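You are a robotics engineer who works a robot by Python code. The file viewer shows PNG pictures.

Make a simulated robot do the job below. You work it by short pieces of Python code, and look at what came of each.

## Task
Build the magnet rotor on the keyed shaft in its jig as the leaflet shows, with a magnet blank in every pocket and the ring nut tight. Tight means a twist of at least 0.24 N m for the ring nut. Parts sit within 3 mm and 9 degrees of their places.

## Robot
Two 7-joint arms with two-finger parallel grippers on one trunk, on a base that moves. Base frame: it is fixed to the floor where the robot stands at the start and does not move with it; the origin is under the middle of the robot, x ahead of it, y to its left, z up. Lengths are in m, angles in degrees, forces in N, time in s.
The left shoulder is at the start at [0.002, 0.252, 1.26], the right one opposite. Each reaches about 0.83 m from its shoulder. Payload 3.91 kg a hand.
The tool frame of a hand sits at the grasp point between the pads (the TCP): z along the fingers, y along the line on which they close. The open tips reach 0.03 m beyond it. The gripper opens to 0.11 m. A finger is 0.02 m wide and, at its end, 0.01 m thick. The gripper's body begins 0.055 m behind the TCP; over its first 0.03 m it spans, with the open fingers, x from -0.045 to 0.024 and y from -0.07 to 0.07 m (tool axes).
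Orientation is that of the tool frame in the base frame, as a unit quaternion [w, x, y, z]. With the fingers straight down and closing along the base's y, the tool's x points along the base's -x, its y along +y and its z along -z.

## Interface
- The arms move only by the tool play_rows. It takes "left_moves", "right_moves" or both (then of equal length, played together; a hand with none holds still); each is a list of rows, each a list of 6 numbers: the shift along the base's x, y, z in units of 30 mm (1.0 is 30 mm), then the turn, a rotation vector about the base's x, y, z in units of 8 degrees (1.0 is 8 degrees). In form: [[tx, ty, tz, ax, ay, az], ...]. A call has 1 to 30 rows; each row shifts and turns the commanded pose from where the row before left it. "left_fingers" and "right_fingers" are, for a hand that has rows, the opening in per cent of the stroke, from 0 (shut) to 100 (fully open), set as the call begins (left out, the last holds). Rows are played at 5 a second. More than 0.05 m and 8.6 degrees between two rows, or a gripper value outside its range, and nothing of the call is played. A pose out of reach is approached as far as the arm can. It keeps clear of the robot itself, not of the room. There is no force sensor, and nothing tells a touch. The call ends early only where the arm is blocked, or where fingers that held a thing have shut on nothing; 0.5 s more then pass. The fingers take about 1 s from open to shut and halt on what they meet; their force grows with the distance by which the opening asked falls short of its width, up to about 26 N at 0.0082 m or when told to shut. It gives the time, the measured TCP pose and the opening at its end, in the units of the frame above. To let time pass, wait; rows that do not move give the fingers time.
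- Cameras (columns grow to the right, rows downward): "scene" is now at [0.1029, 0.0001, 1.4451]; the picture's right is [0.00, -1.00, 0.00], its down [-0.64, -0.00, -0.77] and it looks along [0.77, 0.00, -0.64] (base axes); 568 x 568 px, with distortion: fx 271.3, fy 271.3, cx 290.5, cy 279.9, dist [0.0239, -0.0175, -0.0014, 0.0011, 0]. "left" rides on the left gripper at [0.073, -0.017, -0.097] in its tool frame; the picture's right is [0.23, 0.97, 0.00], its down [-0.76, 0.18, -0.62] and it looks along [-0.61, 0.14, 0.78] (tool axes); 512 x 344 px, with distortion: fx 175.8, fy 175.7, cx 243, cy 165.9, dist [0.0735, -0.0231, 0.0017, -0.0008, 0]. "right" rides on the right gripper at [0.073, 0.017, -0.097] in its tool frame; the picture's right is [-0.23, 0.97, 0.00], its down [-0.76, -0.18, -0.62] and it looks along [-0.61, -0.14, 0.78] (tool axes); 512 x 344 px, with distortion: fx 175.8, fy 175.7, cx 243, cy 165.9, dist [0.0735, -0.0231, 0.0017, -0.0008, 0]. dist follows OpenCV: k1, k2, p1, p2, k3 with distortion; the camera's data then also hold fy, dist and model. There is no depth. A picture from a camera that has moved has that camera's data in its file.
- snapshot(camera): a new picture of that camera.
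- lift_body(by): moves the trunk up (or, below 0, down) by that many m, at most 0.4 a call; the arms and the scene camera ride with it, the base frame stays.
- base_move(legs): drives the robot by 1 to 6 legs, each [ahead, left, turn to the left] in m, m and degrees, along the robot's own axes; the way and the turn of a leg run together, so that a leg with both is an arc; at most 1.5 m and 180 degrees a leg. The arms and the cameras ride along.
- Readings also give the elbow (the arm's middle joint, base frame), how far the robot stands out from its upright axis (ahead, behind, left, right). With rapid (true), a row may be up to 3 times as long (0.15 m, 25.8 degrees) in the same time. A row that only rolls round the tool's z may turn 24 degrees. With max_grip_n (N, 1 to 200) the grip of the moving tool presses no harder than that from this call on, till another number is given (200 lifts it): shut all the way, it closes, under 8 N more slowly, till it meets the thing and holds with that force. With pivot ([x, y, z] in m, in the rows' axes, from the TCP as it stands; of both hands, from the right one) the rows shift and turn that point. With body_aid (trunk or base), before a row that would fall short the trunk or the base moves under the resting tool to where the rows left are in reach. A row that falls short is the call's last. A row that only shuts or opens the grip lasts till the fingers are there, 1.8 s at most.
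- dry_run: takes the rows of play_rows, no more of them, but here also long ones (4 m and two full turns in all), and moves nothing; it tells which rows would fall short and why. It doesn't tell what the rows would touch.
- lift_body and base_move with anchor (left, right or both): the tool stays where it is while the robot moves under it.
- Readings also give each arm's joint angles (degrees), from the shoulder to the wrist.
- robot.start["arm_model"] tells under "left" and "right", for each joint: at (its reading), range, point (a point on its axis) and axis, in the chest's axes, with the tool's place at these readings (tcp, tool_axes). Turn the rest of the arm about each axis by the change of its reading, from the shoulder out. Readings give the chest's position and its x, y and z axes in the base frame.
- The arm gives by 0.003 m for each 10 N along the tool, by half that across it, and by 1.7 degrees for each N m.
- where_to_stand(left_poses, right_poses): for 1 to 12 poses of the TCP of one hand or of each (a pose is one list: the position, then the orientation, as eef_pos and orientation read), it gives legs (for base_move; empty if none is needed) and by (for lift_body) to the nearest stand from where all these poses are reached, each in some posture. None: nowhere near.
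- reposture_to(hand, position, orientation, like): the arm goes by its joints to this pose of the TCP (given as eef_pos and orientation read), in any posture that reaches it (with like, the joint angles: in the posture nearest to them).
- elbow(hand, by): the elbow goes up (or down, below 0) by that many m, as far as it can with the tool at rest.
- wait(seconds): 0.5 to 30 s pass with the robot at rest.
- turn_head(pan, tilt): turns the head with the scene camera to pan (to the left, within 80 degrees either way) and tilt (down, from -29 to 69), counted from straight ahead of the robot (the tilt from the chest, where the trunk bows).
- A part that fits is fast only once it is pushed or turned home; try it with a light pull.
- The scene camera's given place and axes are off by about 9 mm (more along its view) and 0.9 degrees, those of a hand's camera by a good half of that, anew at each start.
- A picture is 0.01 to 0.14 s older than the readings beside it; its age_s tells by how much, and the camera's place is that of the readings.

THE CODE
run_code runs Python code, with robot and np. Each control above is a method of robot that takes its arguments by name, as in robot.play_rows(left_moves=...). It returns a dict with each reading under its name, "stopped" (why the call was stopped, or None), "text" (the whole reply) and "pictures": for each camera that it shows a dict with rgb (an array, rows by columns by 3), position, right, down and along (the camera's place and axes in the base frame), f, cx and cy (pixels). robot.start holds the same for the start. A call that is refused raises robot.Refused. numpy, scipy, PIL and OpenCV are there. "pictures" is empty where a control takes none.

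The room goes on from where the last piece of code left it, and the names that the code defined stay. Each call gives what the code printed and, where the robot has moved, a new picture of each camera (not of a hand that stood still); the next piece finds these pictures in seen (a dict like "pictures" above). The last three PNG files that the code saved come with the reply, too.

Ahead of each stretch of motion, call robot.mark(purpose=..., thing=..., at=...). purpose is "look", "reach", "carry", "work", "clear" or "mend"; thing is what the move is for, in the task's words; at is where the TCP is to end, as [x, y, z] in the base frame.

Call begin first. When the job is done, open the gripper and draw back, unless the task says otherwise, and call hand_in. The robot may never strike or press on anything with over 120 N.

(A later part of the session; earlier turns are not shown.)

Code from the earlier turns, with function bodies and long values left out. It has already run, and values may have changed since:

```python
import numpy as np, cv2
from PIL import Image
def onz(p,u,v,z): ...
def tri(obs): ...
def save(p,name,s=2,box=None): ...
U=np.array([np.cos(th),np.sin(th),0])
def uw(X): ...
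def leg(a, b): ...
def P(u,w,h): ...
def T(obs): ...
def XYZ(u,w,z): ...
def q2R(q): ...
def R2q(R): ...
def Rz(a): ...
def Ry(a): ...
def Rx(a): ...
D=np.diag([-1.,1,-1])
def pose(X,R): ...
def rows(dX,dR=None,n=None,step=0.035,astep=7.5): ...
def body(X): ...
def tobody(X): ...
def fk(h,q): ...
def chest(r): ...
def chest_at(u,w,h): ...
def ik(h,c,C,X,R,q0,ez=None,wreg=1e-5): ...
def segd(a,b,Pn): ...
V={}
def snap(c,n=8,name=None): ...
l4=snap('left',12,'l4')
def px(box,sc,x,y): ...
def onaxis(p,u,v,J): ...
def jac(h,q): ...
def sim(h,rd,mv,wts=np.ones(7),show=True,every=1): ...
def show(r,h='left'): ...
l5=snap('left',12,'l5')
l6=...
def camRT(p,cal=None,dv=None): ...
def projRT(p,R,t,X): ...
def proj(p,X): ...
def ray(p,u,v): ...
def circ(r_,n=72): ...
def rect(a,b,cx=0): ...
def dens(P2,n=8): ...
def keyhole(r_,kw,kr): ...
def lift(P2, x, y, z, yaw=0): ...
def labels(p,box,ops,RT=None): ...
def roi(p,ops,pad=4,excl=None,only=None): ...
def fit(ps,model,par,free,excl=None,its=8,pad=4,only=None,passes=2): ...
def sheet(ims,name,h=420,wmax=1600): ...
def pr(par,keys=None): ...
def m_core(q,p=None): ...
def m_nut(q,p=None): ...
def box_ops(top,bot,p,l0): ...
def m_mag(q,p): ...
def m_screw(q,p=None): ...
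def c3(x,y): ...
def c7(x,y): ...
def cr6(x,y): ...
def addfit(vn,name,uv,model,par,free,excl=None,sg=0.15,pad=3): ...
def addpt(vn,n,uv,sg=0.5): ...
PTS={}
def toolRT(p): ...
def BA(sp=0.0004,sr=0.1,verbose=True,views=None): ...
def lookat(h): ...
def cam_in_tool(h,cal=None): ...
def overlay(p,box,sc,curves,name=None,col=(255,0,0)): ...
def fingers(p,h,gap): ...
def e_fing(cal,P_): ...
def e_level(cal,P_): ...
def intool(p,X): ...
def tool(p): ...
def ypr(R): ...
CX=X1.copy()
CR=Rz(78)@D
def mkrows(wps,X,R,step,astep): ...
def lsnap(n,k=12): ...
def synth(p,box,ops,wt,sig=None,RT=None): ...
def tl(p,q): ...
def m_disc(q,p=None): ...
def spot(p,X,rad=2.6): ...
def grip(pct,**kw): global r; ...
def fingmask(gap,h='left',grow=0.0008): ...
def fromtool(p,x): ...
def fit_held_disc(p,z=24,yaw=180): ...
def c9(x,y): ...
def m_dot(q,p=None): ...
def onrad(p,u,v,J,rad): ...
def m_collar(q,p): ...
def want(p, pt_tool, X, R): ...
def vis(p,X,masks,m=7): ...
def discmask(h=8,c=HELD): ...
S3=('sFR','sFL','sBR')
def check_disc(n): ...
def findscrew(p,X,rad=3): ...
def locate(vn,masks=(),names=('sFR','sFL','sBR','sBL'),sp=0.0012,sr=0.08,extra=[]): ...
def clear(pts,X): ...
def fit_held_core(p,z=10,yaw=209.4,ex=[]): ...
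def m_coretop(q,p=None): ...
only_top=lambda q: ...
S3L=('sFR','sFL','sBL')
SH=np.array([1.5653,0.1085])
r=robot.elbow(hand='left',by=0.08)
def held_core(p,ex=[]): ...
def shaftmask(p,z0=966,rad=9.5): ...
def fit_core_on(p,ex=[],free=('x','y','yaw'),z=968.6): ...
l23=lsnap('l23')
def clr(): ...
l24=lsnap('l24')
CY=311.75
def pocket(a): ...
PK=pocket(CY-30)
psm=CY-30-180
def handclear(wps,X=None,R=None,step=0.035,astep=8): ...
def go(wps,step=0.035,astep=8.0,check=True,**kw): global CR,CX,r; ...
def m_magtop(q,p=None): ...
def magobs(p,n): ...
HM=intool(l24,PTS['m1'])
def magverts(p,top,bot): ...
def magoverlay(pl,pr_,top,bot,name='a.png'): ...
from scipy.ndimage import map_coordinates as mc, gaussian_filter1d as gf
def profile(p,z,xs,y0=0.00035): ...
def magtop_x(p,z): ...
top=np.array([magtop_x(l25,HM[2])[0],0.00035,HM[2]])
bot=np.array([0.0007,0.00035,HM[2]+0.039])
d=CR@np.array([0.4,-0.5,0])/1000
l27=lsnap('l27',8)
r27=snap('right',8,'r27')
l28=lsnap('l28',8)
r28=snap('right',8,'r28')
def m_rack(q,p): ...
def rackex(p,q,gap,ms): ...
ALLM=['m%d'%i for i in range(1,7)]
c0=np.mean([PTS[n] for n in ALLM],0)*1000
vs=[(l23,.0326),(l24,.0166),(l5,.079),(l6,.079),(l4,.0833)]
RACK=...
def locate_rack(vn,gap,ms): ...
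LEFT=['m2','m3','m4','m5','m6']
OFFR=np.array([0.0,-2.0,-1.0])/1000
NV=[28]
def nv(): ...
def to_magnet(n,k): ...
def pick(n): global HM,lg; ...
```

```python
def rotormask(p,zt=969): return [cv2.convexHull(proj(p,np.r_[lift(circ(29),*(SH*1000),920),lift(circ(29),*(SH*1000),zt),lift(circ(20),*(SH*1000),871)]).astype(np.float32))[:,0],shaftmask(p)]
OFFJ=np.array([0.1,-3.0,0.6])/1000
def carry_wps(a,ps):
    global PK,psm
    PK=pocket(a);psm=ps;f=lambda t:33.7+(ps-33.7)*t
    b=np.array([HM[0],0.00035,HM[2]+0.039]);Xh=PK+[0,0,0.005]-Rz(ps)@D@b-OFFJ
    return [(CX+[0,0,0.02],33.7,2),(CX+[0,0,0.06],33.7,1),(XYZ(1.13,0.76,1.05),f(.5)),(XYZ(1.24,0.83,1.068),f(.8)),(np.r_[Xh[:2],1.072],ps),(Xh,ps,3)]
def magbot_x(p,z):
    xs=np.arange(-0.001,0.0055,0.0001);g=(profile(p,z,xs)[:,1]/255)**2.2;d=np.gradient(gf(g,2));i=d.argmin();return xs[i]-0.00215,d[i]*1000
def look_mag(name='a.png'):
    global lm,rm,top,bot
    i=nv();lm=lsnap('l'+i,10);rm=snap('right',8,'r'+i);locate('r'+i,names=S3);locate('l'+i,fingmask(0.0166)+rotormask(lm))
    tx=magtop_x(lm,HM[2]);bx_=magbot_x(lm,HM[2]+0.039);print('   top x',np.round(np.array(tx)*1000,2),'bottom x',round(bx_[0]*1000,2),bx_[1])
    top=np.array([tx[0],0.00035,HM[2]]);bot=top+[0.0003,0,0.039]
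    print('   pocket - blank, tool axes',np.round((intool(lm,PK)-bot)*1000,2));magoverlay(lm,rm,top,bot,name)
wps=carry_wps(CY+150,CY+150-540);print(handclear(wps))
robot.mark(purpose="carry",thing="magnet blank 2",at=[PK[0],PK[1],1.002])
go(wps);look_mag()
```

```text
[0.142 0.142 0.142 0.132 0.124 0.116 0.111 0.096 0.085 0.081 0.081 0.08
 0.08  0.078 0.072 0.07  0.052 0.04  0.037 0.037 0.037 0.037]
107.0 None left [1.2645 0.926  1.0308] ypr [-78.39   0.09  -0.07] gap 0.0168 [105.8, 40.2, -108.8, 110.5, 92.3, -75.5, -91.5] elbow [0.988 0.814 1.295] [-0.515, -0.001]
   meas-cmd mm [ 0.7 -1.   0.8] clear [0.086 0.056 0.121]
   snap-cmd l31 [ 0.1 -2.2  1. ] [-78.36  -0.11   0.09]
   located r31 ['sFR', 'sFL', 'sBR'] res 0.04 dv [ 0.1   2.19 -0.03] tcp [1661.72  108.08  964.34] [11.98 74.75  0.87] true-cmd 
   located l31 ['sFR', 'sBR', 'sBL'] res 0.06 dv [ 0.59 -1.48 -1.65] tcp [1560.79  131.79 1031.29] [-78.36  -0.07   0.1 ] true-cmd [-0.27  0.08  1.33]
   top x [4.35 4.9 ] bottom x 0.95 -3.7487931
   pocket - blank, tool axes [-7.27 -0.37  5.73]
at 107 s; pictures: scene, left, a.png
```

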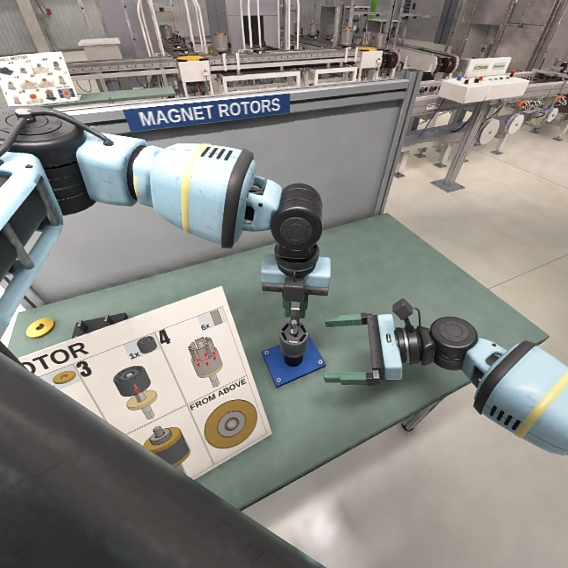

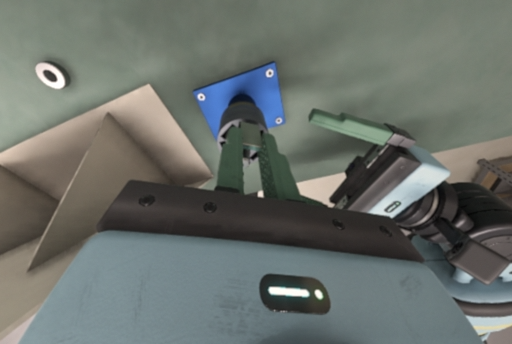

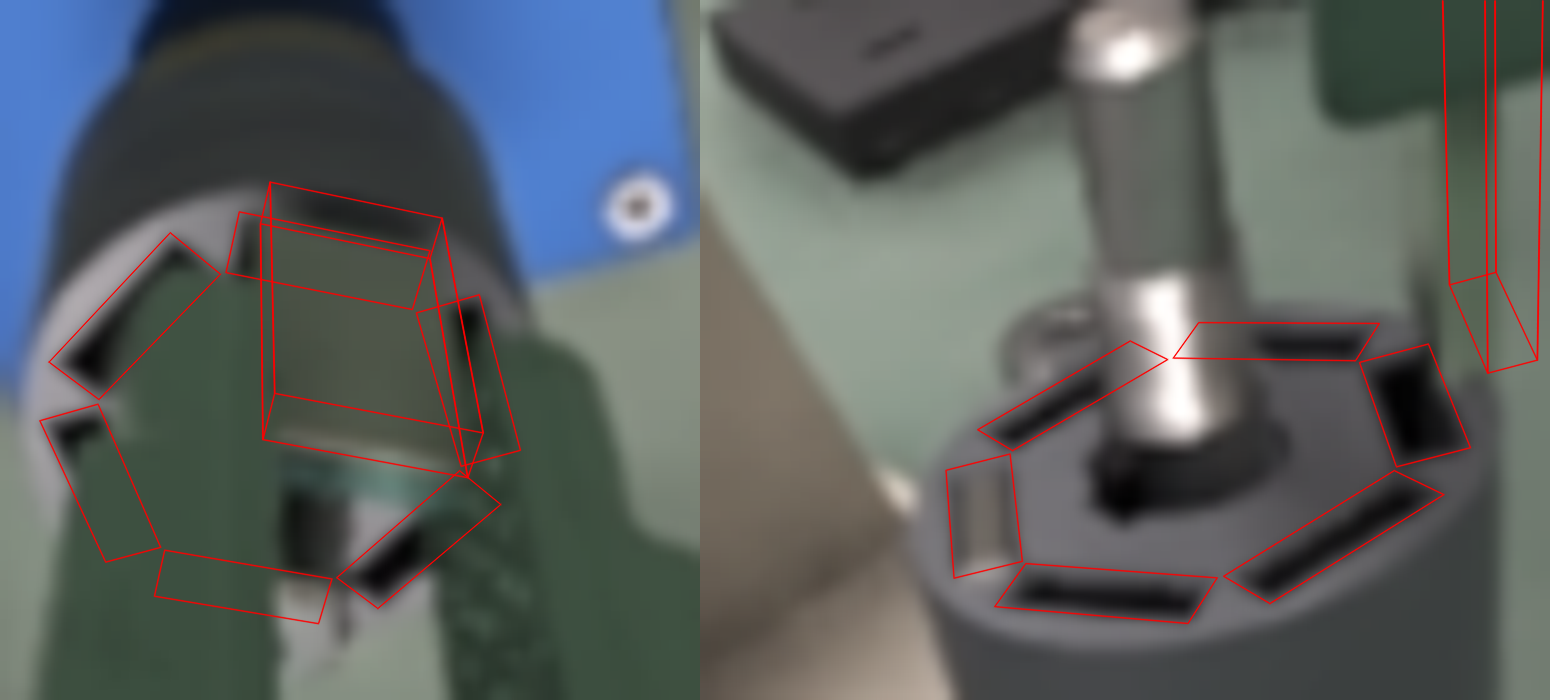

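```python
def eval_mag(name='a.png',usebot=True):
    global top,bot
    tx=magtop_x(lg,HM[2])[0]
    if abs(tx-HM[0])>0.001: tx=HM[0]
    bx_=magbot_x(lm,HM[2]+0.039);print('   top x',round(tx*1000,2),'bottom x',round(bx_[0]*1000,2),bx_[1])
    top=np.array([tx,0.00035,HM[2]]);bot=top+[0.0003,0,0.039]
    if usebot and abs(bx_[0]-bot[0])<0.0012 and bx_[1]<-1: bot[0]=(bot[0]+bx_[0])/2
    e=intool(lm,PK)-bot;print('   pocket - blank, tool axes',np.round(e*1000,2));magoverlay(lm,rm,top,bot,name);return e
def look_mag(name='a.png',**k):
    global lm,rm
    i=nv();lm=lsnap('l'+i,10);rm=snap('right',8,'r'+i);locate('r'+i,names=S3);locate('l'+i,fingmask(0.0166)+rotormask(lm));return eval_mag(name,**k)
eval_mag()
go([want(lm,bot,PK+[0,0,0.002],psm)+(1,)]);e=look_mag('b.png')
```

```text
top x 0.55 bottom x 0.95 -3.7487931
   pocket - blank, tool axes [-3.52 -0.37  5.73]
107.5 None left [1.2627 0.9302 1.027 ] ypr [-78.39   0.07   0.09] gap 0.0168 [105.5, 40.2, -109.0, 111.1, 91.8, -75.2, -90.8] elbow [0.986 0.813 1.294] [-0.515, -0.001]
   meas-cmd mm [ 1.7 -1.7  0.8] clear [0.085 0.052 0.119]
   snap-cmd l32 [ 1.1 -1.6  1.4] [-78.42  -0.15   0.21]
   located r32 ['sFR', 'sFL', 'sBR'] res 0.04 dv [ 0.2   1.86 -0.05] tcp [1661.62  108.2   964.44] [12.04 74.77  0.92] true-cmd 
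   located l32 ['sFR', 'sBR', 'sBL'] res 0.05 dv [ 0.19 -1.81 -2.32] tcp [1561.55  129.28 1028.27] [-78.44  -0.1    0.21] true-cmd [0.02 1.16 2.04]
   top x 0.55 bottom x 0.85 -3.067201
   pocket - blank, tool axes [-0.84 -0.72  2.71]
at 108 s; pictures: scene, left, a.png, b.png
```

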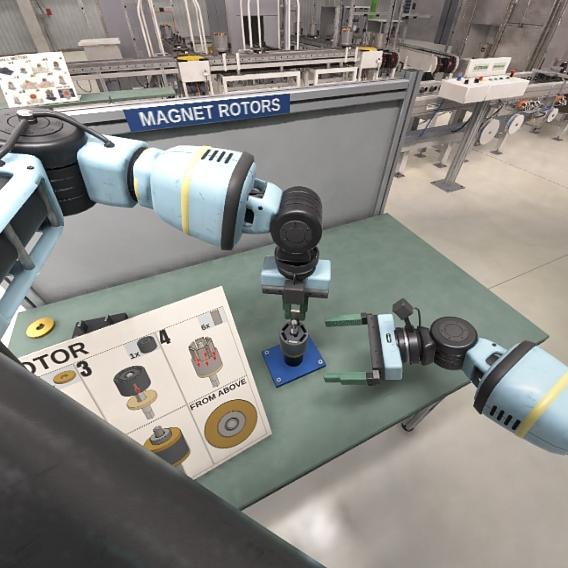

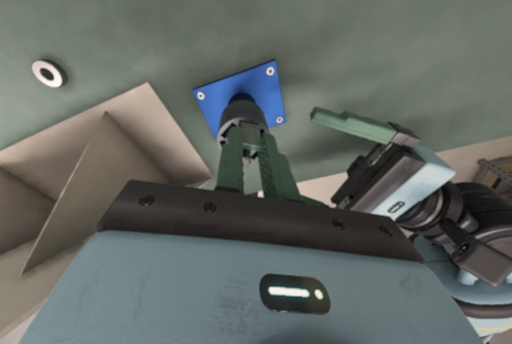

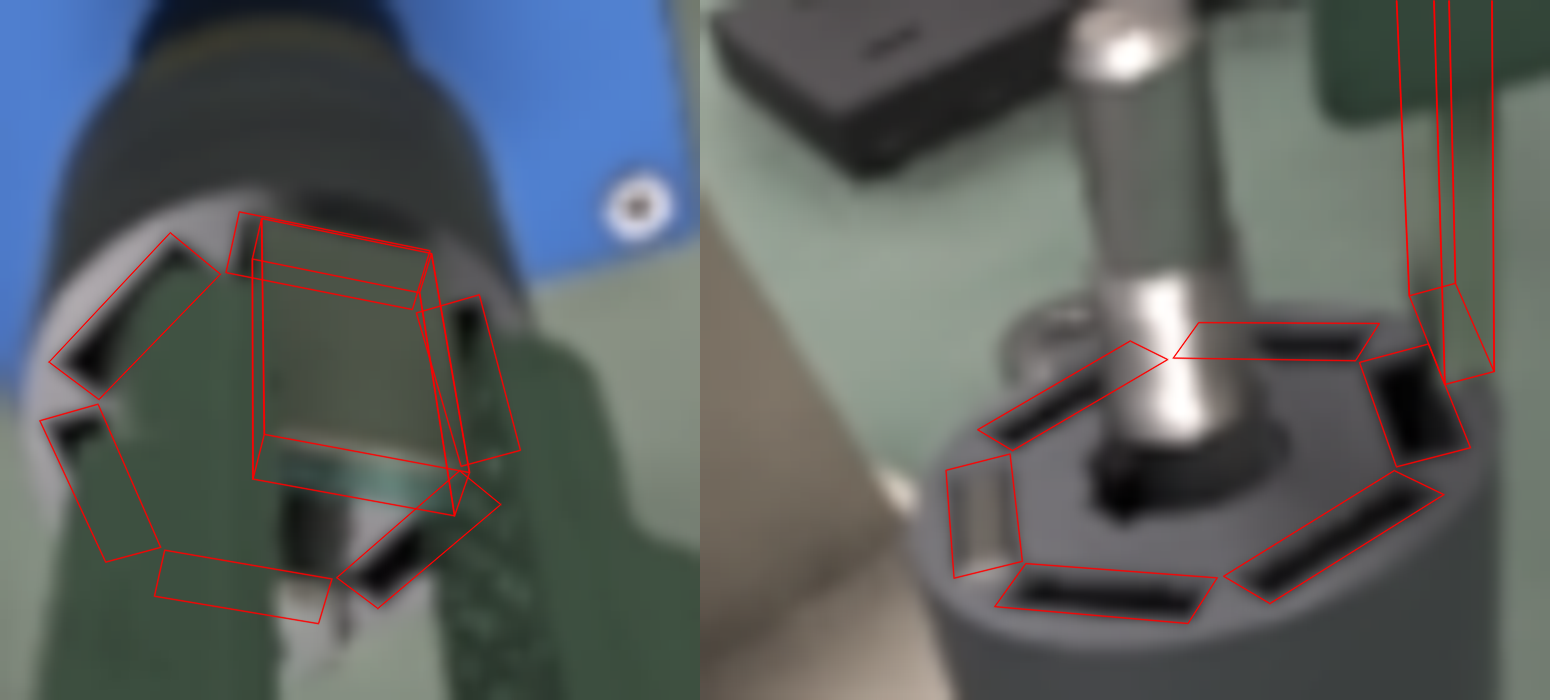

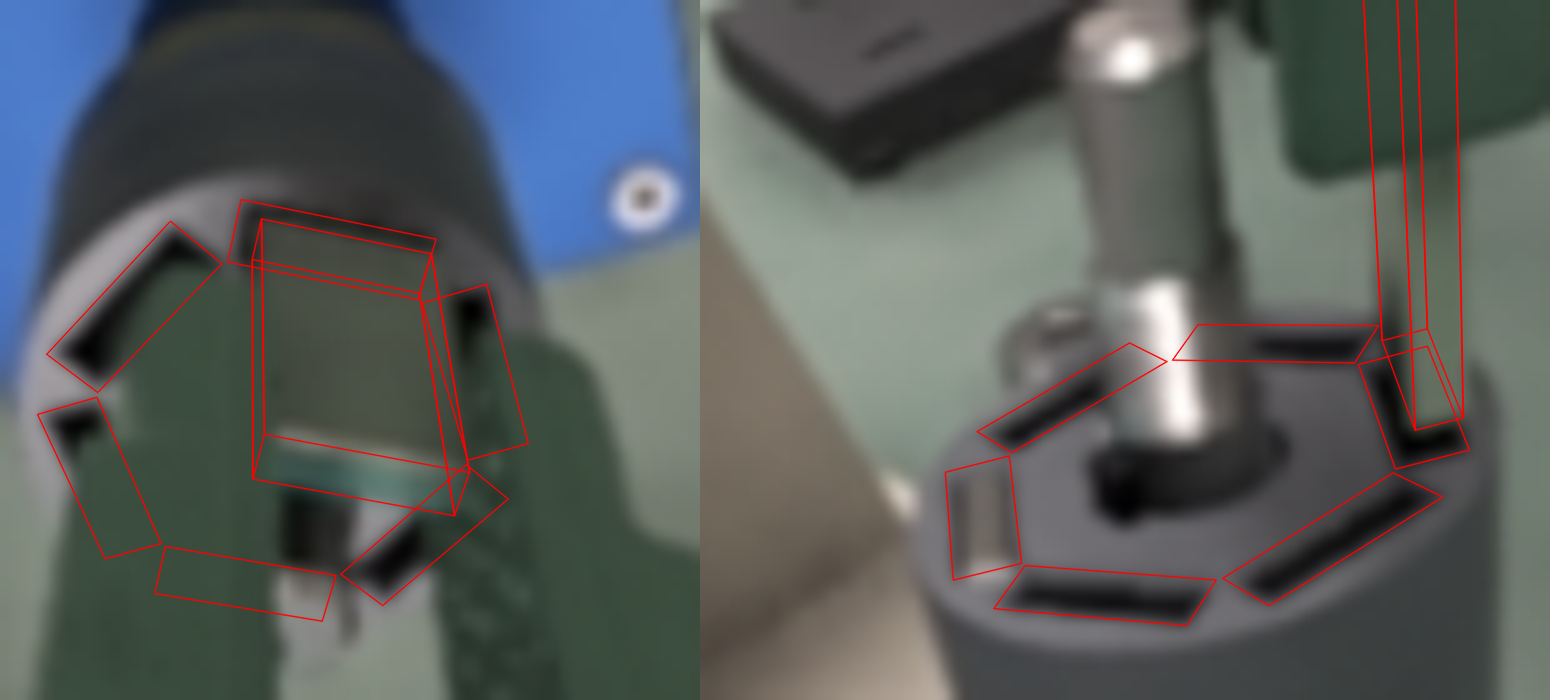

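```python
def enter(e):
    d=CR@np.r_[e[:2],0];h=e[2]
    go([(CX+d+[0,0,-max(h-0.0022,0)],CR,1),(CX+d+[0,0,-h-0.006],CR,3)])
    i=nv();p=lsnap('l'+i,6);q=snap('right',6,'r'+i);locate('r'+i,names=S3);locate('l'+i,fingmask(0.0166)+rotormask(p))
    e2=intool(p,PK)-bot;xs=np.arange(-0.005,0.006,0.0001);a=np.gradient(profile(lm,HM[2],xs),axis=0)
    sh=[(a*np.gradient(profile(p,HM[2],xs+s_),axis=0)).sum() for s_ in np.arange(-30,31)*1e-4];sh=(np.argmax(sh)-30)*0.1
    print('   pocket - blank',np.round(e2*1000,2),'top shift',sh);magoverlay(p,q,top,bot,'b.png')
    return p,(e2[2]<-0.0045 and abs(sh)<0.7)
def finish(p,k):
    z=tool(p)[1][2];go([(CX+[0,0,1.002-z],CR,3)])
    robot.mark(purpose="clear",thing="magnet blank %d"%k,at=[PK[0],PK[1],1.05]);grip(27)
    i=nv();p=lsnap('l'+i,6);q=snap('right',6,'r'+i)
    Image.fromarray(np.concatenate([overlay(p,(200,95,300,195),7,[]),overlay(q,(205,25,305,125),7,[])],1)).save('c.png')
p,ok=enter(e)
if ok: finish(p,2)
```

```text
108.5 None left [1.2615 0.9312 1.0248] ypr [-78.55   0.15   0.18] gap 0.0168 [105.1, 40.2, -109.0, 111.3, 91.2, -75.1, -90.4] elbow [0.987 0.809 1.291] [-0.515, -0.001]
   meas-cmd mm [ 2.  -2.4  7.3] clear [0.084 0.049 0.119]
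   snap-cmd l33 [ 2.2 -2.   7.8] [-78.33   0.09   0.07]
   located r33 ['sFR', 'sFL', 'sBR'] res 0.06 dv [ 0.17 -0.18 -1.26] tcp [1661.92  107.4   965.08] [12.23 74.71  1.1 ] true-cmd 
   located l33 ['sFR', 'sBR', 'sBL'] res 0.1 dv [-0.18 -1.14 -1.52] tcp [1562.22  126.74 1025.76] [-78.35   0.11   0.06] true-cmd [ 1.22 -0.41  8.23]
   pocket - blank [ 1.56 -0.71  0.2 ] top shift 0.0
at 109 s; pictures: scene, b.png
```

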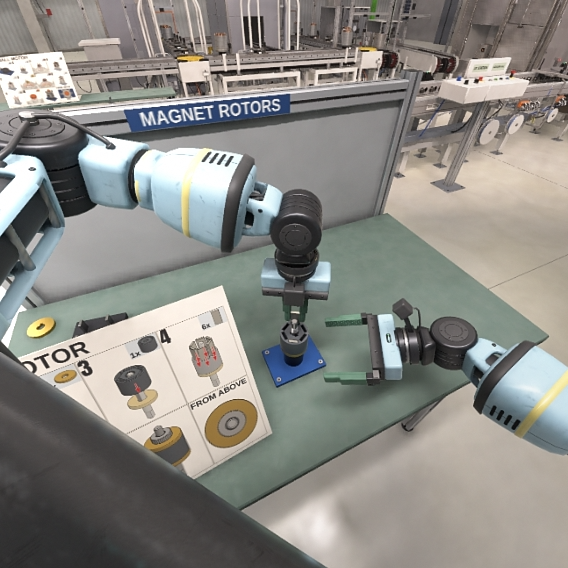

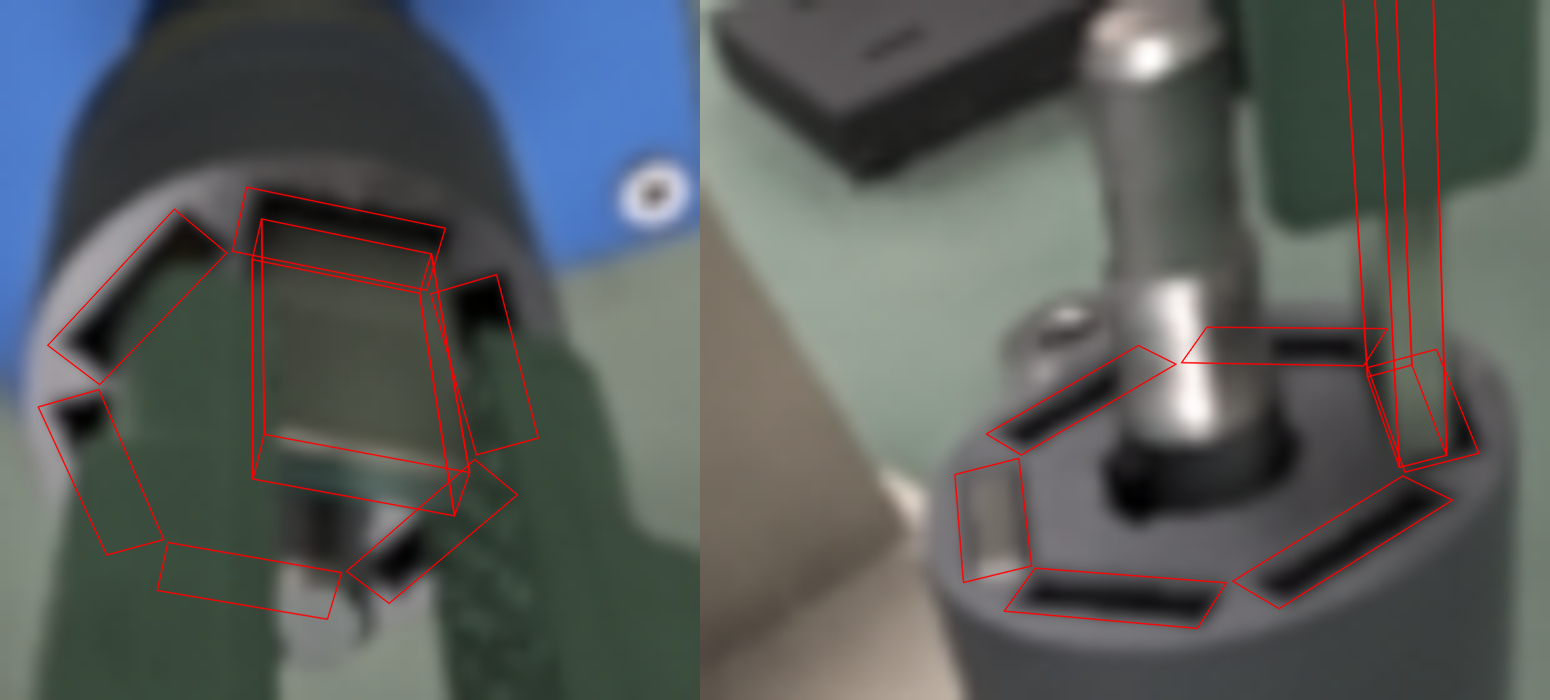

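```python
robot.mark(purpose="mend",thing="magnet blank 2",at=[PK[0],PK[1],1.027])
d=CR@np.array([1.3,-0.5,0])/1000
go([(CX+[0,0,0.006],CR,1),(CX+d+[0,0,0.007],CR,1)]);e=look_mag('b.png')
```

```text
109.3 None left [1.2615 0.9294 1.025 ] ypr [-78.55   0.4    0.12] gap 0.0168 [105.2, 40.2, -108.9, 111.6, 91.0, -75.3, -90.1] elbow [0.989 0.811 1.296] [-0.515, -0.001]
   meas-cmd mm [ 1.6 -2.1  0.5] clear [0.084 0.05  0.119]
   snap-cmd l34 [ 2.7 -2.7  1. ] [-78.36   0.32   0.  ]
   located r34 ['sFR', 'sFL', 'sBR'] res 0.05 dv [0.94 0.93 0.08] tcp [1661.72  107.84  964.69] [12.5  74.7   1.47] true-cmd 
   located l34 ['sFR', 'sBR', 'sBL'] res 0.13 dv [ 0.03 -1.08 -1.13] tcp [1562.36  127.13 1025.69] [-78.35   0.34   0.  ] true-cmd [ 2.12 -1.19  1.16]
   top x 0.55 bottom x 0.75 -1.9748118
   pocket - blank, tool axes [ 1.04 -0.86  0.14]
at 109 s; pictures: scene, b.png
```

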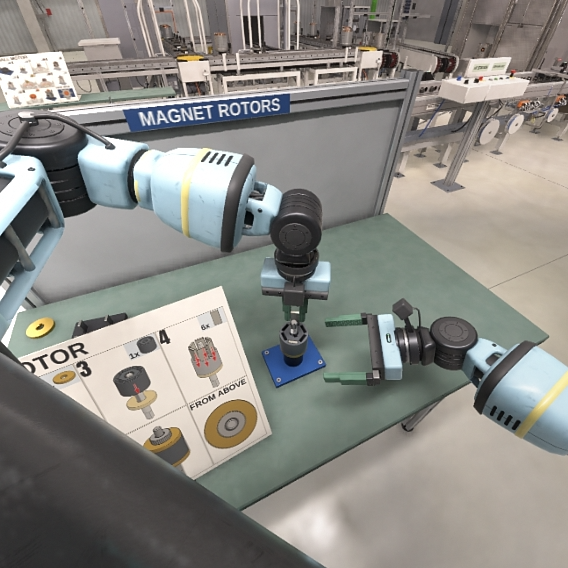

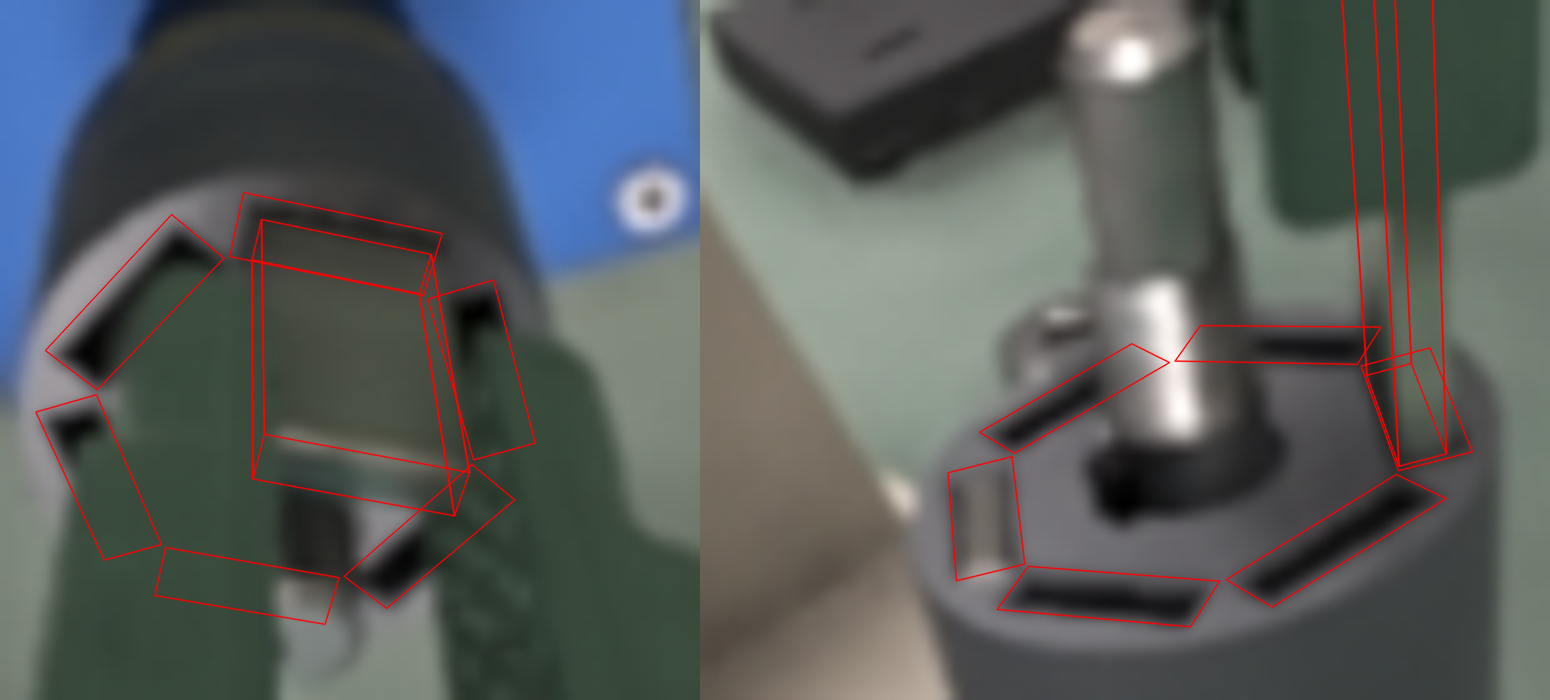

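```python
d=CR@np.array([0.5,-0.9,0])/1000
go([(CX+d+[0,0,0.001],CR,1),(CX+d+[0,0,0.001],CR,1)]);e=look_mag('b.png')
```

```text
110.5 None left [1.2611 0.9282 1.025 ] ypr [-78.55   0.4    0.12] gap 0.0168 [105.2, 40.4, -108.9, 111.6, 90.9, -75.3, -90.3] elbow [0.985 0.81  1.292] [-0.515, -0.001]
   meas-cmd mm [ 1.4 -1.8 -0.5] clear [0.084 0.05  0.118]
   snap-cmd l35 [ 1.7 -2.  -0.4] [-78.39   0.42   0.05]
   located r35 ['sFR', 'sFL', 'sBR'] res 0.06 dv [ 0.84  0.82 -0.2 ] tcp [1661.78  107.89  964.92] [12.47 74.71  1.43] true-cmd 
   located l35 ['sFR', 'sBR', 'sBL'] res 0.08 dv [ 0.25 -0.85 -1.43] tcp [1560.59  128.18 1025.67] [-78.38   0.43   0.06] true-cmd [ 1.33 -0.45  0.14]
   top x 0.55 bottom x 0.75 -1.778042
   pocket - blank, tool axes [-0.44  0.61  0.11]
at 110 s; pictures: scene, b.png
```

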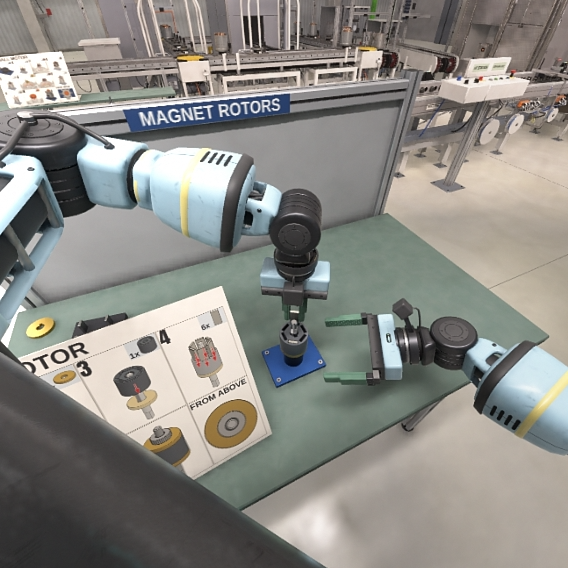

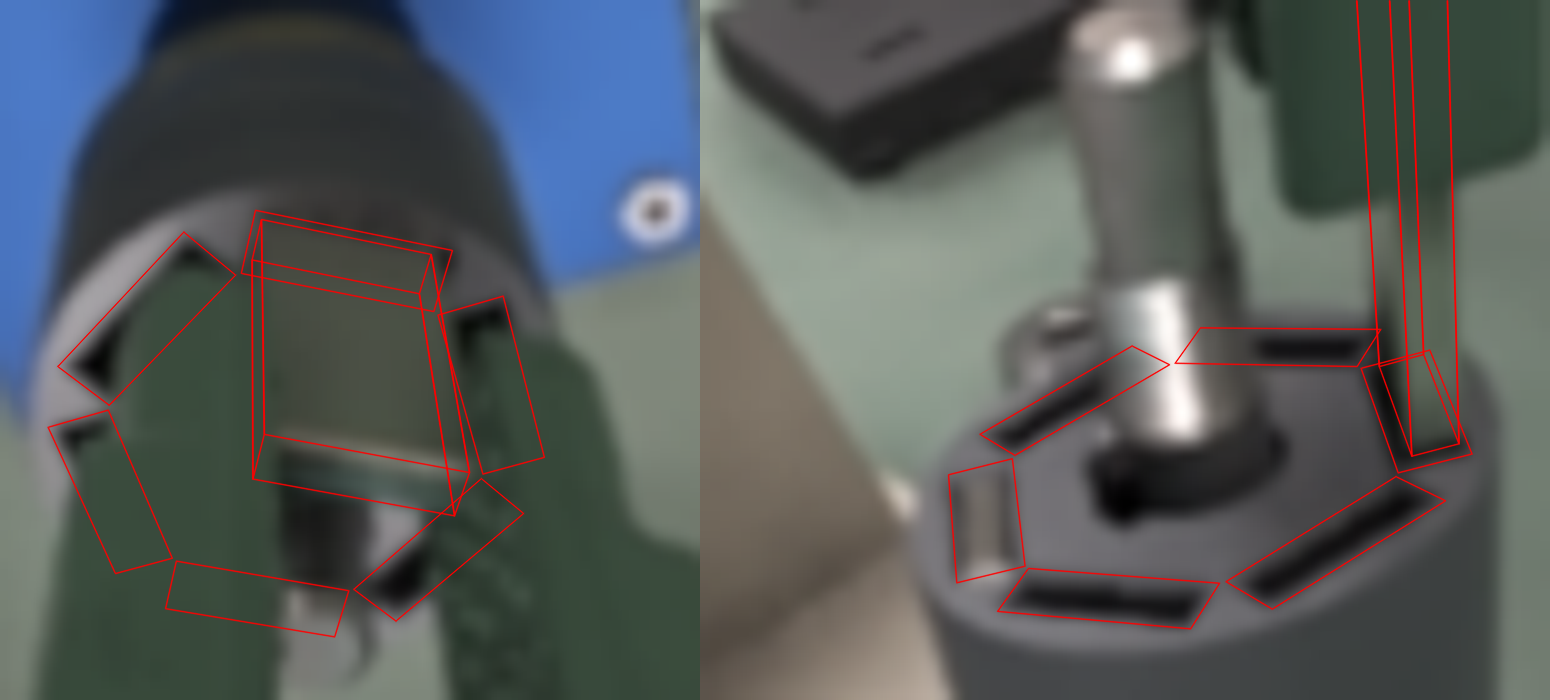

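```python
robot.mark(purpose="carry",thing="magnet blank 2",at=[PK[0],PK[1],1.002])
def check_in():
    i=nv();p=lsnap('l'+i,6);q=snap('right',6,'r'+i);locate('r'+i,names=S3);locate('l'+i,fingmask(0.0166)+rotormask(p))
    e2=intool(p,PK)-bot;xs=np.arange(-0.005,0.006,0.0001);a=np.gradient(profile(lm,HM[2],xs),axis=0)
    sh=[(a*np.gradient(profile(p,HM[2],xs+s_),axis=0)).sum() for s_ in np.arange(-30,31)*1e-4];sh=(np.argmax(sh)-30)*0.1
    print('   pocket - blank',np.round(e2*1000,2),'top shift',sh);magoverlay(p,q,top,bot,'b.png')
    return p,e2,(e2[2]<-0.002 and abs(sh)<0.7)
d=CR@np.array([-0.45,0.3,0])/1000
go([(CX+d+[0,0,-0.0005],CR,1),(CX+d+[0,0,-0.0045],CR,2)]);p,e,ok=check_in()
if ok: finish(p,2)
```

```text
111.3 None left [1.2609 0.9296 1.0202] ypr [-78.55   0.4    0.12] gap 0.0168 [104.6, 40.4, -109.1, 111.3, 90.5, -74.8, -90.5] elbow [0.986 0.811 1.29 ] [-0.515, -0.001]
   meas-cmd mm [ 1.9 -2.6 -0.8] clear [0.083 0.046 0.119]
   snap-cmd l36 [ 2.4 -2.1  1.1] [-78.44   0.26   0.24]
   located r36 ['sFR', 'sFL', 'sBR'] res 0.04 dv [1.   0.76 0.08] tcp [1661.77  107.77  964.58] [12.54 74.71  1.48] true-cmd 
   located l36 ['sFR', 'sBR', 'sBL'] res 0.03 dv [-0.04 -2.05 -1.68] tcp [1560.91  128.57 1022.12] [-78.45   0.31   0.23] true-cmd [1.27 0.32 1.09]
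   pocket - blank [-0.61  0.05 -3.44] top shift 0.0
112.2 None left [1.2611 0.9284 1.0018] ypr [-78.55   0.32   0.03] gap 0.0168 [102.6, 40.1, -109.8, 110.7, 88.4, -73.4, -90.2] elbow [0.986 0.813 1.283] [-0.515, -0.001]
   meas-cmd mm [ 1.3 -1.5  0.9] clear [0.078 0.034 0.118]
112.8 None left [1.2608 0.928  1.0018] ypr [-78.39   0.27  -0.22] gap 0.0299 [102.6, 39.9, -109.9, 110.6, 88.5, -73.6, -90.1] elbow [0.989 0.811 1.28 ] [-0.515, -0.001]
   snap-cmd l37 [ 1.7 -1.9  2.1] [-78.32   0.3   -0.1 ]
at 113 s; pictures: scene, left, b.png, c.png
```

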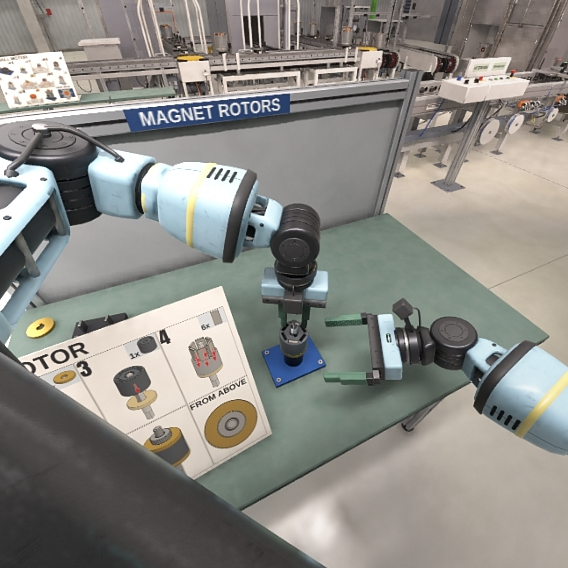

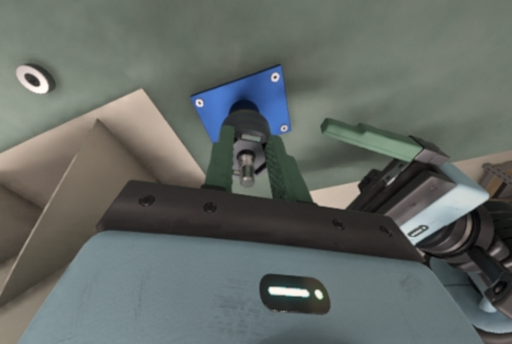

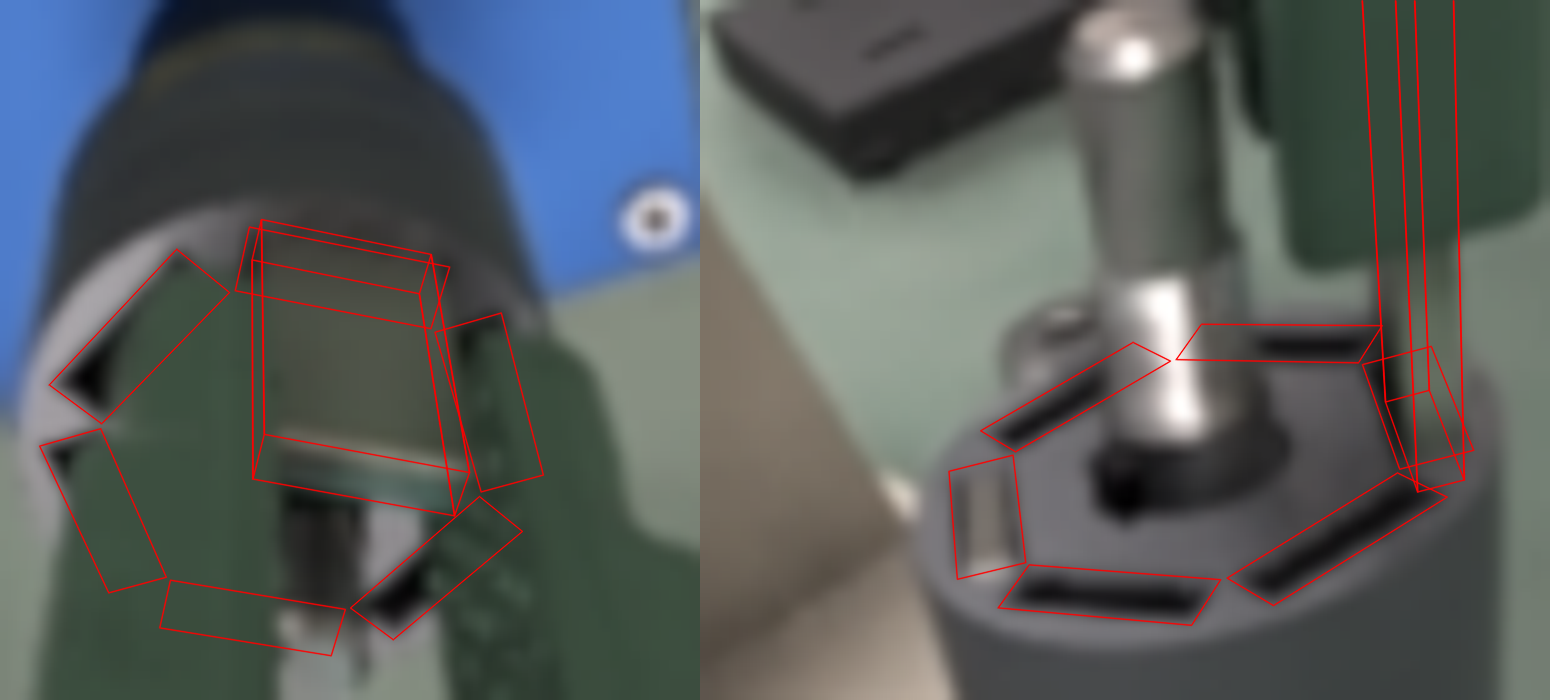

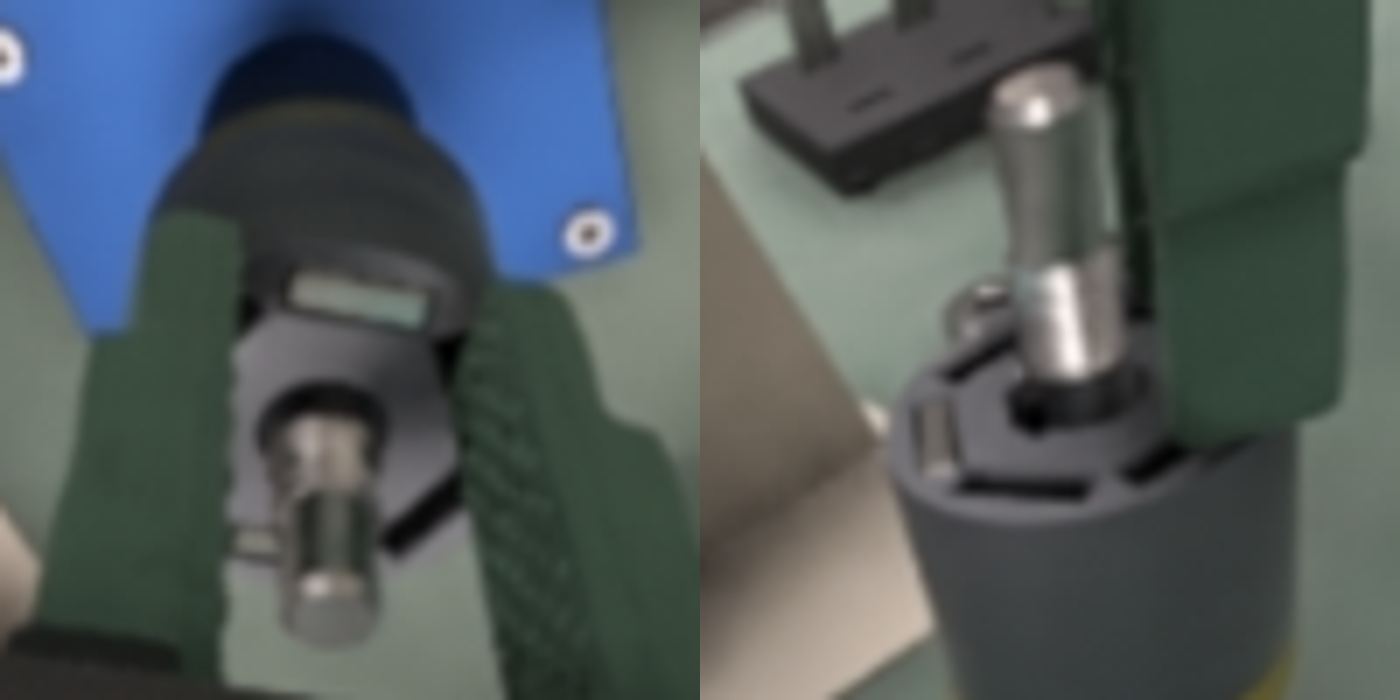

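```python
def offj(ps): return np.array([0.3,-1.4,0.9])/1000+Rz(ps)@D@np.array([1.3,0.5,0])/1000
BIAS=np.array([-0.0003,0,0])
def carry_wps(a,ps):
    global PK,psm
    PK=pocket(a);psm=ps;f=lambda t:33.7+(ps-33.7)*t
    b=np.array([HM[0]+0.0006,0.00035,HM[2]+0.039]);Xh=PK+[0,0,0.005]-Rz(ps)@D@b-offj(ps)
    return [(CX+[0,0,0.02],33.7,2),(CX+[0,0,0.06],33.7,1),(XYZ(1.13,0.76,1.05),f(.5)),(XYZ(1.24,0.83,1.068),f(.8)),(np.r_[Xh[:2],1.072],ps),(Xh,ps,3)]
go(to_magnet('m5',3));pick('m5')
wps=carry_wps(CY-150,CY-330);print(handclear(wps+[(wps[-1][0]-[0,0,0.03],psm,2)]))
mv,_,_=mkrows(wps+[(wps[-1][0]-[0,0,0.03],psm,2)],CX,CR,0.035,8);print(sim('left',r,mv,show=False)[-1])
robot.mark(purpose="carry",thing="magnet blank 3",at=[PK[0],PK[1],1.002])
go(wps);e=look_mag()
```

```text
117.0 None left [0.8867 0.695  0.943 ] ypr [33.46 -0.03  0.11] gap 0.0299 [107.0, 98.3, -120.7, 100.1, 84.6, -70.0, -45.1] elbow [0.679 0.894 1.239] [-0.515, -0.001]
   meas-cmd mm [ 1.4 -0.3  0. ] clear [0.054 0.108 0.257]
   snap-cmd l38 [ 1.7 -0.9  2.5] [33.55  0.01  0.15]
   rack l38 rms 2.71 dv [-0.83 -1.6   1.77] true-cmd [ 2.2  -1.55  0.14]
   blank in tool [ 2.24  0.11 37.4 ] by rack [ 2.07  0.74 37.4 ]
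118.4 None left [0.8845 0.6961 0.924 ] ypr [33.46 -0.03  0.11] gap 0.0299 [104.9, 96.9, -122.8, 98.7, 84.9, -65.7, -45.2] elbow [0.683 0.89  1.243] [-0.515, -0.001]
   meas-cmd mm [ 2.2 -1.2 -0.1] clear [0.054 0.109 0.258]
119.0 None left [0.8845 0.6962 0.9241] ypr [33.46 -0.03  0.11] gap 0.0169 [104.9, 96.9, -122.7, 98.7, 84.9, -65.7, -45.2] elbow [0.683 0.89  1.243] [-0.515, -0.001]
   snap-cmd l39 [ 3.  -1.9  1.1] [33.7  -0.1   0.15]
   rack l39 rms 2.68 dv [ 0.55 -1.11  1.15] true-cmd [ 2.47 -1.66 -0.52]
   held [ 0.03  1.24 17.84] (np.float64(0.0004499999999999435), np.float64(0.004299999999999974))
[0.182 0.182 0.182 0.171 0.158 0.133 0.11  0.091 0.079 0.076 0.077 0.07
 0.06  0.06  0.066 0.051 0.032 0.026 0.025 0.025 0.025 0.025 0.025]
(array([ 103.4765,   42.4523, -111.0338,  114.2391,   87.6407,  -72.8225,
        -29.098 ]), array([0.077, 0.025, 0.101]))
123.6 None left [1.2429 0.9315 1.0292] ypr [-18.19   0.11  -0.02] gap 0.0167 [107.2, 43.2, -110.0, 115.6, 91.3, -75.2, -29.2] elbow [0.972 0.808 1.294] [-0.515, -0.001]
   meas-cmd mm [ 2.1 -2.8 -0.1] clear [0.086 0.047 0.099]
   snap-cmd l40 [ 1.6 -2.5  1.1] [-18.18   0.01   0.08]
   located r40 ['sFR', 'sFL', 'sBR'] res 0.05 dv [ 0.86  1.08 -0.11] tcp [1661.88  107.78  964.56] [12.46 74.69  1.42] true-cmd 
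   located l40 ['sFL', 'sBR', 'sBL'] res 0.08 dv [ 0.52 -1.04 -0.71] tcp [1547.33  113.28 1030.28] [-18.19   0.05   0.1 ] true-cmd [ 0.31 -1.89  0.94]
   top x 0.45 bottom x 0.35 -1.4350778
   pocket - blank, tool axes [1.49 0.85 5.05]
at 124 s; pictures: scene, left, a.png
```

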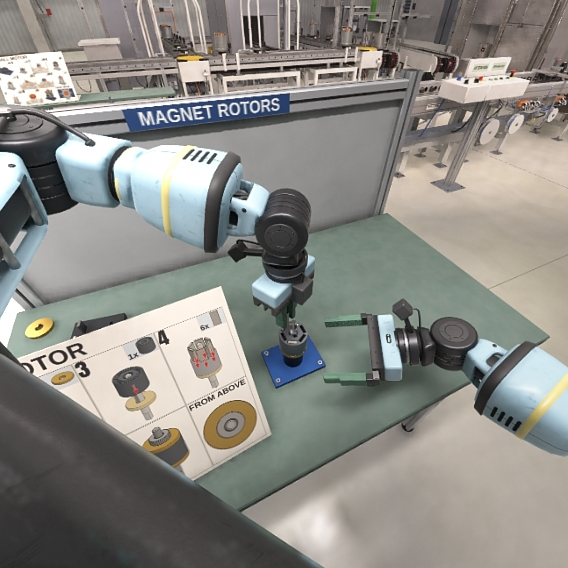

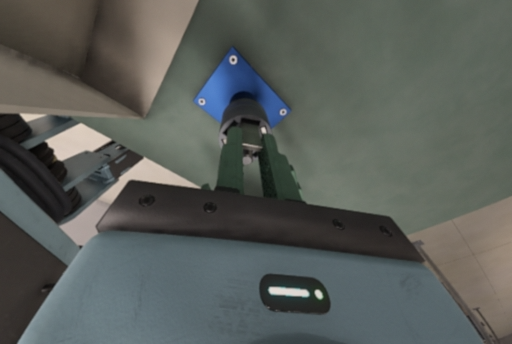

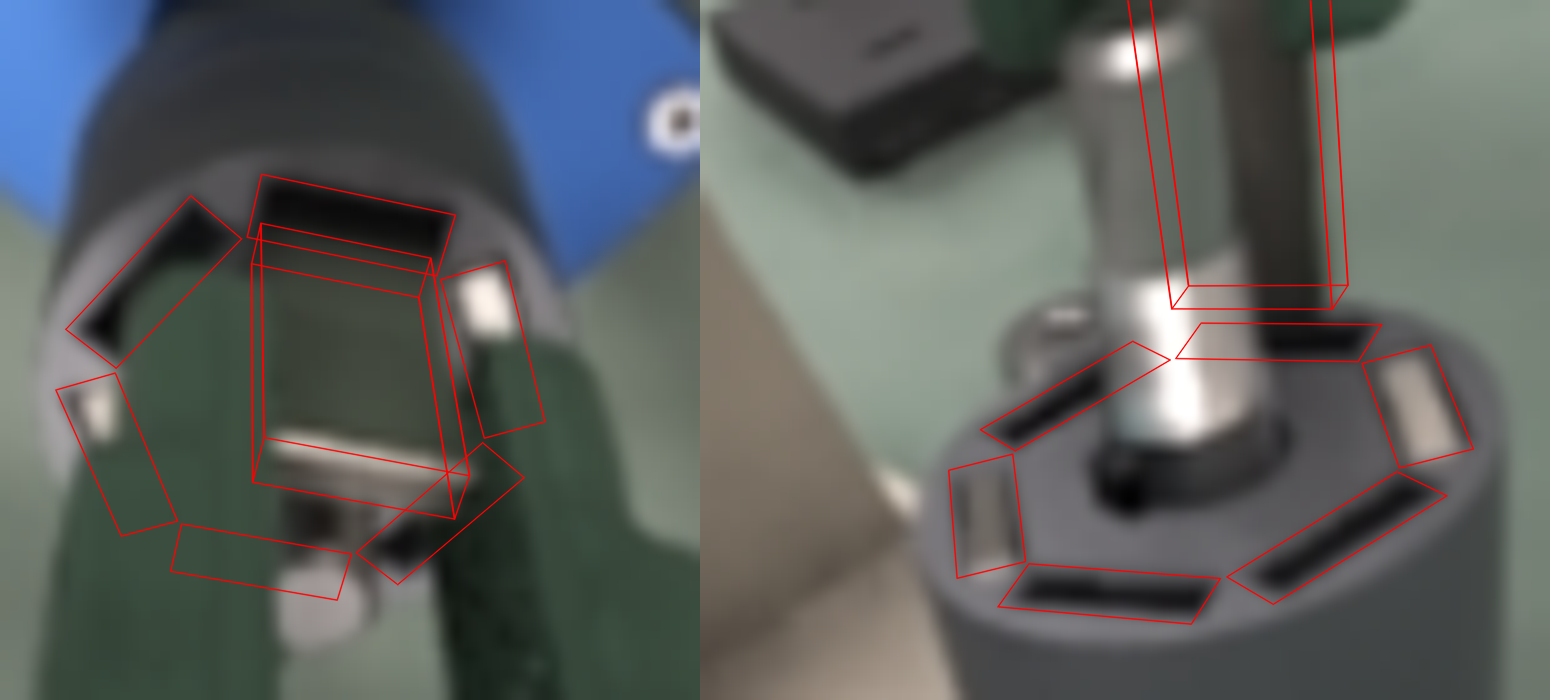

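```python
def to_mouth(e,extra=(0,0,0),gain=0.85):
    d=CR@np.r_[(e+BIAS+extra)[:2]*gain,0]
    go([(CX+d+[0,0,-(e[2]-0.0012)/2],CR,1),(CX+d+[0,0,-(e[2]-0.0012)],CR,1)]);return look_mag('a.png')
def try_enter(e,k,extra=(0,0,0)):
    c_=(e+BIAS+extra)
    if np.abs(c_[:2]).max()>0.00105: print('not centred');return False
    d=CR@np.r_[c_[:2]*0.55,0];h=max(e[2],0)
    go([(CX+d+[0,0,-0.0004],CR,1),(CX+d+[0,0,-h-0.0043],CR,2)]);p,e2,ok=check_in()
    if ok: finish(p,k)
    return ok
e=to_mouth(e,(0,0.0003,0));ok=try_enter(e,3,(0,0.0003,0));print(ok)
```

```text
124.2 None left [1.2423 0.9279 1.0268] ypr [-18.19   0.     0.  ] gap 0.0167 [106.8, 43.2, -110.2, 115.1, 90.9, -74.9, -29.6] elbow [0.971 0.809 1.294] [-0.515, -0.001]
   meas-cmd mm [-0.1 -1.7  1.3] clear [0.085 0.045 0.1  ]
   snap-cmd l41 [ 1.3 -2.   1.5] [-18.16   0.     0.18]
   located r41 ['sFR', 'sFL', 'sBR'] res 0.05 dv [ 0.98  0.73 -0.05] tcp [1661.61  107.87  964.62] [12.46 74.71  1.41] true-cmd 
   located l41 ['sFL', 'sBR', 'sBL'] res 0.07 dv [ 0.76 -1.32 -1.16] tcp [1545.9   115.36 1026.99] [-18.15   0.04   0.19] true-cmd [-0.47 -1.06  1.5 ]
   top x 0.45 bottom x 0.35 -1.5993882
   pocket - blank, tool axes [-0.51 -0.76  1.75]
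125.1 None left [1.2428 0.9289 1.0212] ypr [-18.19   0.11  -0.02] gap 0.0167 [106.2, 42.9, -110.4, 114.9, 90.3, -74.6, -29.4] elbow [0.972 0.805 1.295] [-0.515, -0.001]
   meas-cmd mm [ 0.7 -1.7  1.8] clear [0.084 0.041 0.101]
   snap-cmd l42 [ 1.4 -0.6  1.6] [-18.12   0.14   0.12]
   located r42 ['sFR', 'sFL', 'sBR'] res 0.05 dv [ 0.99  0.83 -0.03] tcp [1661.6   107.87  964.63] [12.48 74.71  1.42] true-cmd 
   located l42 ['sFL', 'sBR', 'sBL'] res 0.07 dv [ 0.28 -0.62 -1.25] tcp [1546.83  115.82 1021.62] [-18.13   0.16   0.13] true-cmd [ 0.12 -0.21  2.17]
   pocket - blank [ 0.12 -1.42 -3.62] top shift 0.0
126.2 None left [1.2429 0.9283 1.0006] ypr [-18.19   0.11  -0.02] gap 0.0167 [103.8, 42.5, -111.3, 114.2, 87.9, -72.9, -29.1] elbow [0.974 0.807 1.281] [-0.515, -0.001]
   meas-cmd mm [ 0.3 -1.2  0.8] clear [0.078 0.025 0.101]
126.8 None left [1.2429 0.9283 1.0005] ypr [-18.19   0.11  -0.02] gap 0.03 [103.8, 42.5, -111.3, 114.2, 87.9, -72.9, -29.1] elbow [0.974 0.807 1.281] [-0.515, -0.001]
   snap-cmd l43 [ 1.5 -0.6  1.3] [-18.14  -0.01   0.18]
True
at 127 s; pictures: scene, left, a.png, b.png, c.png
```

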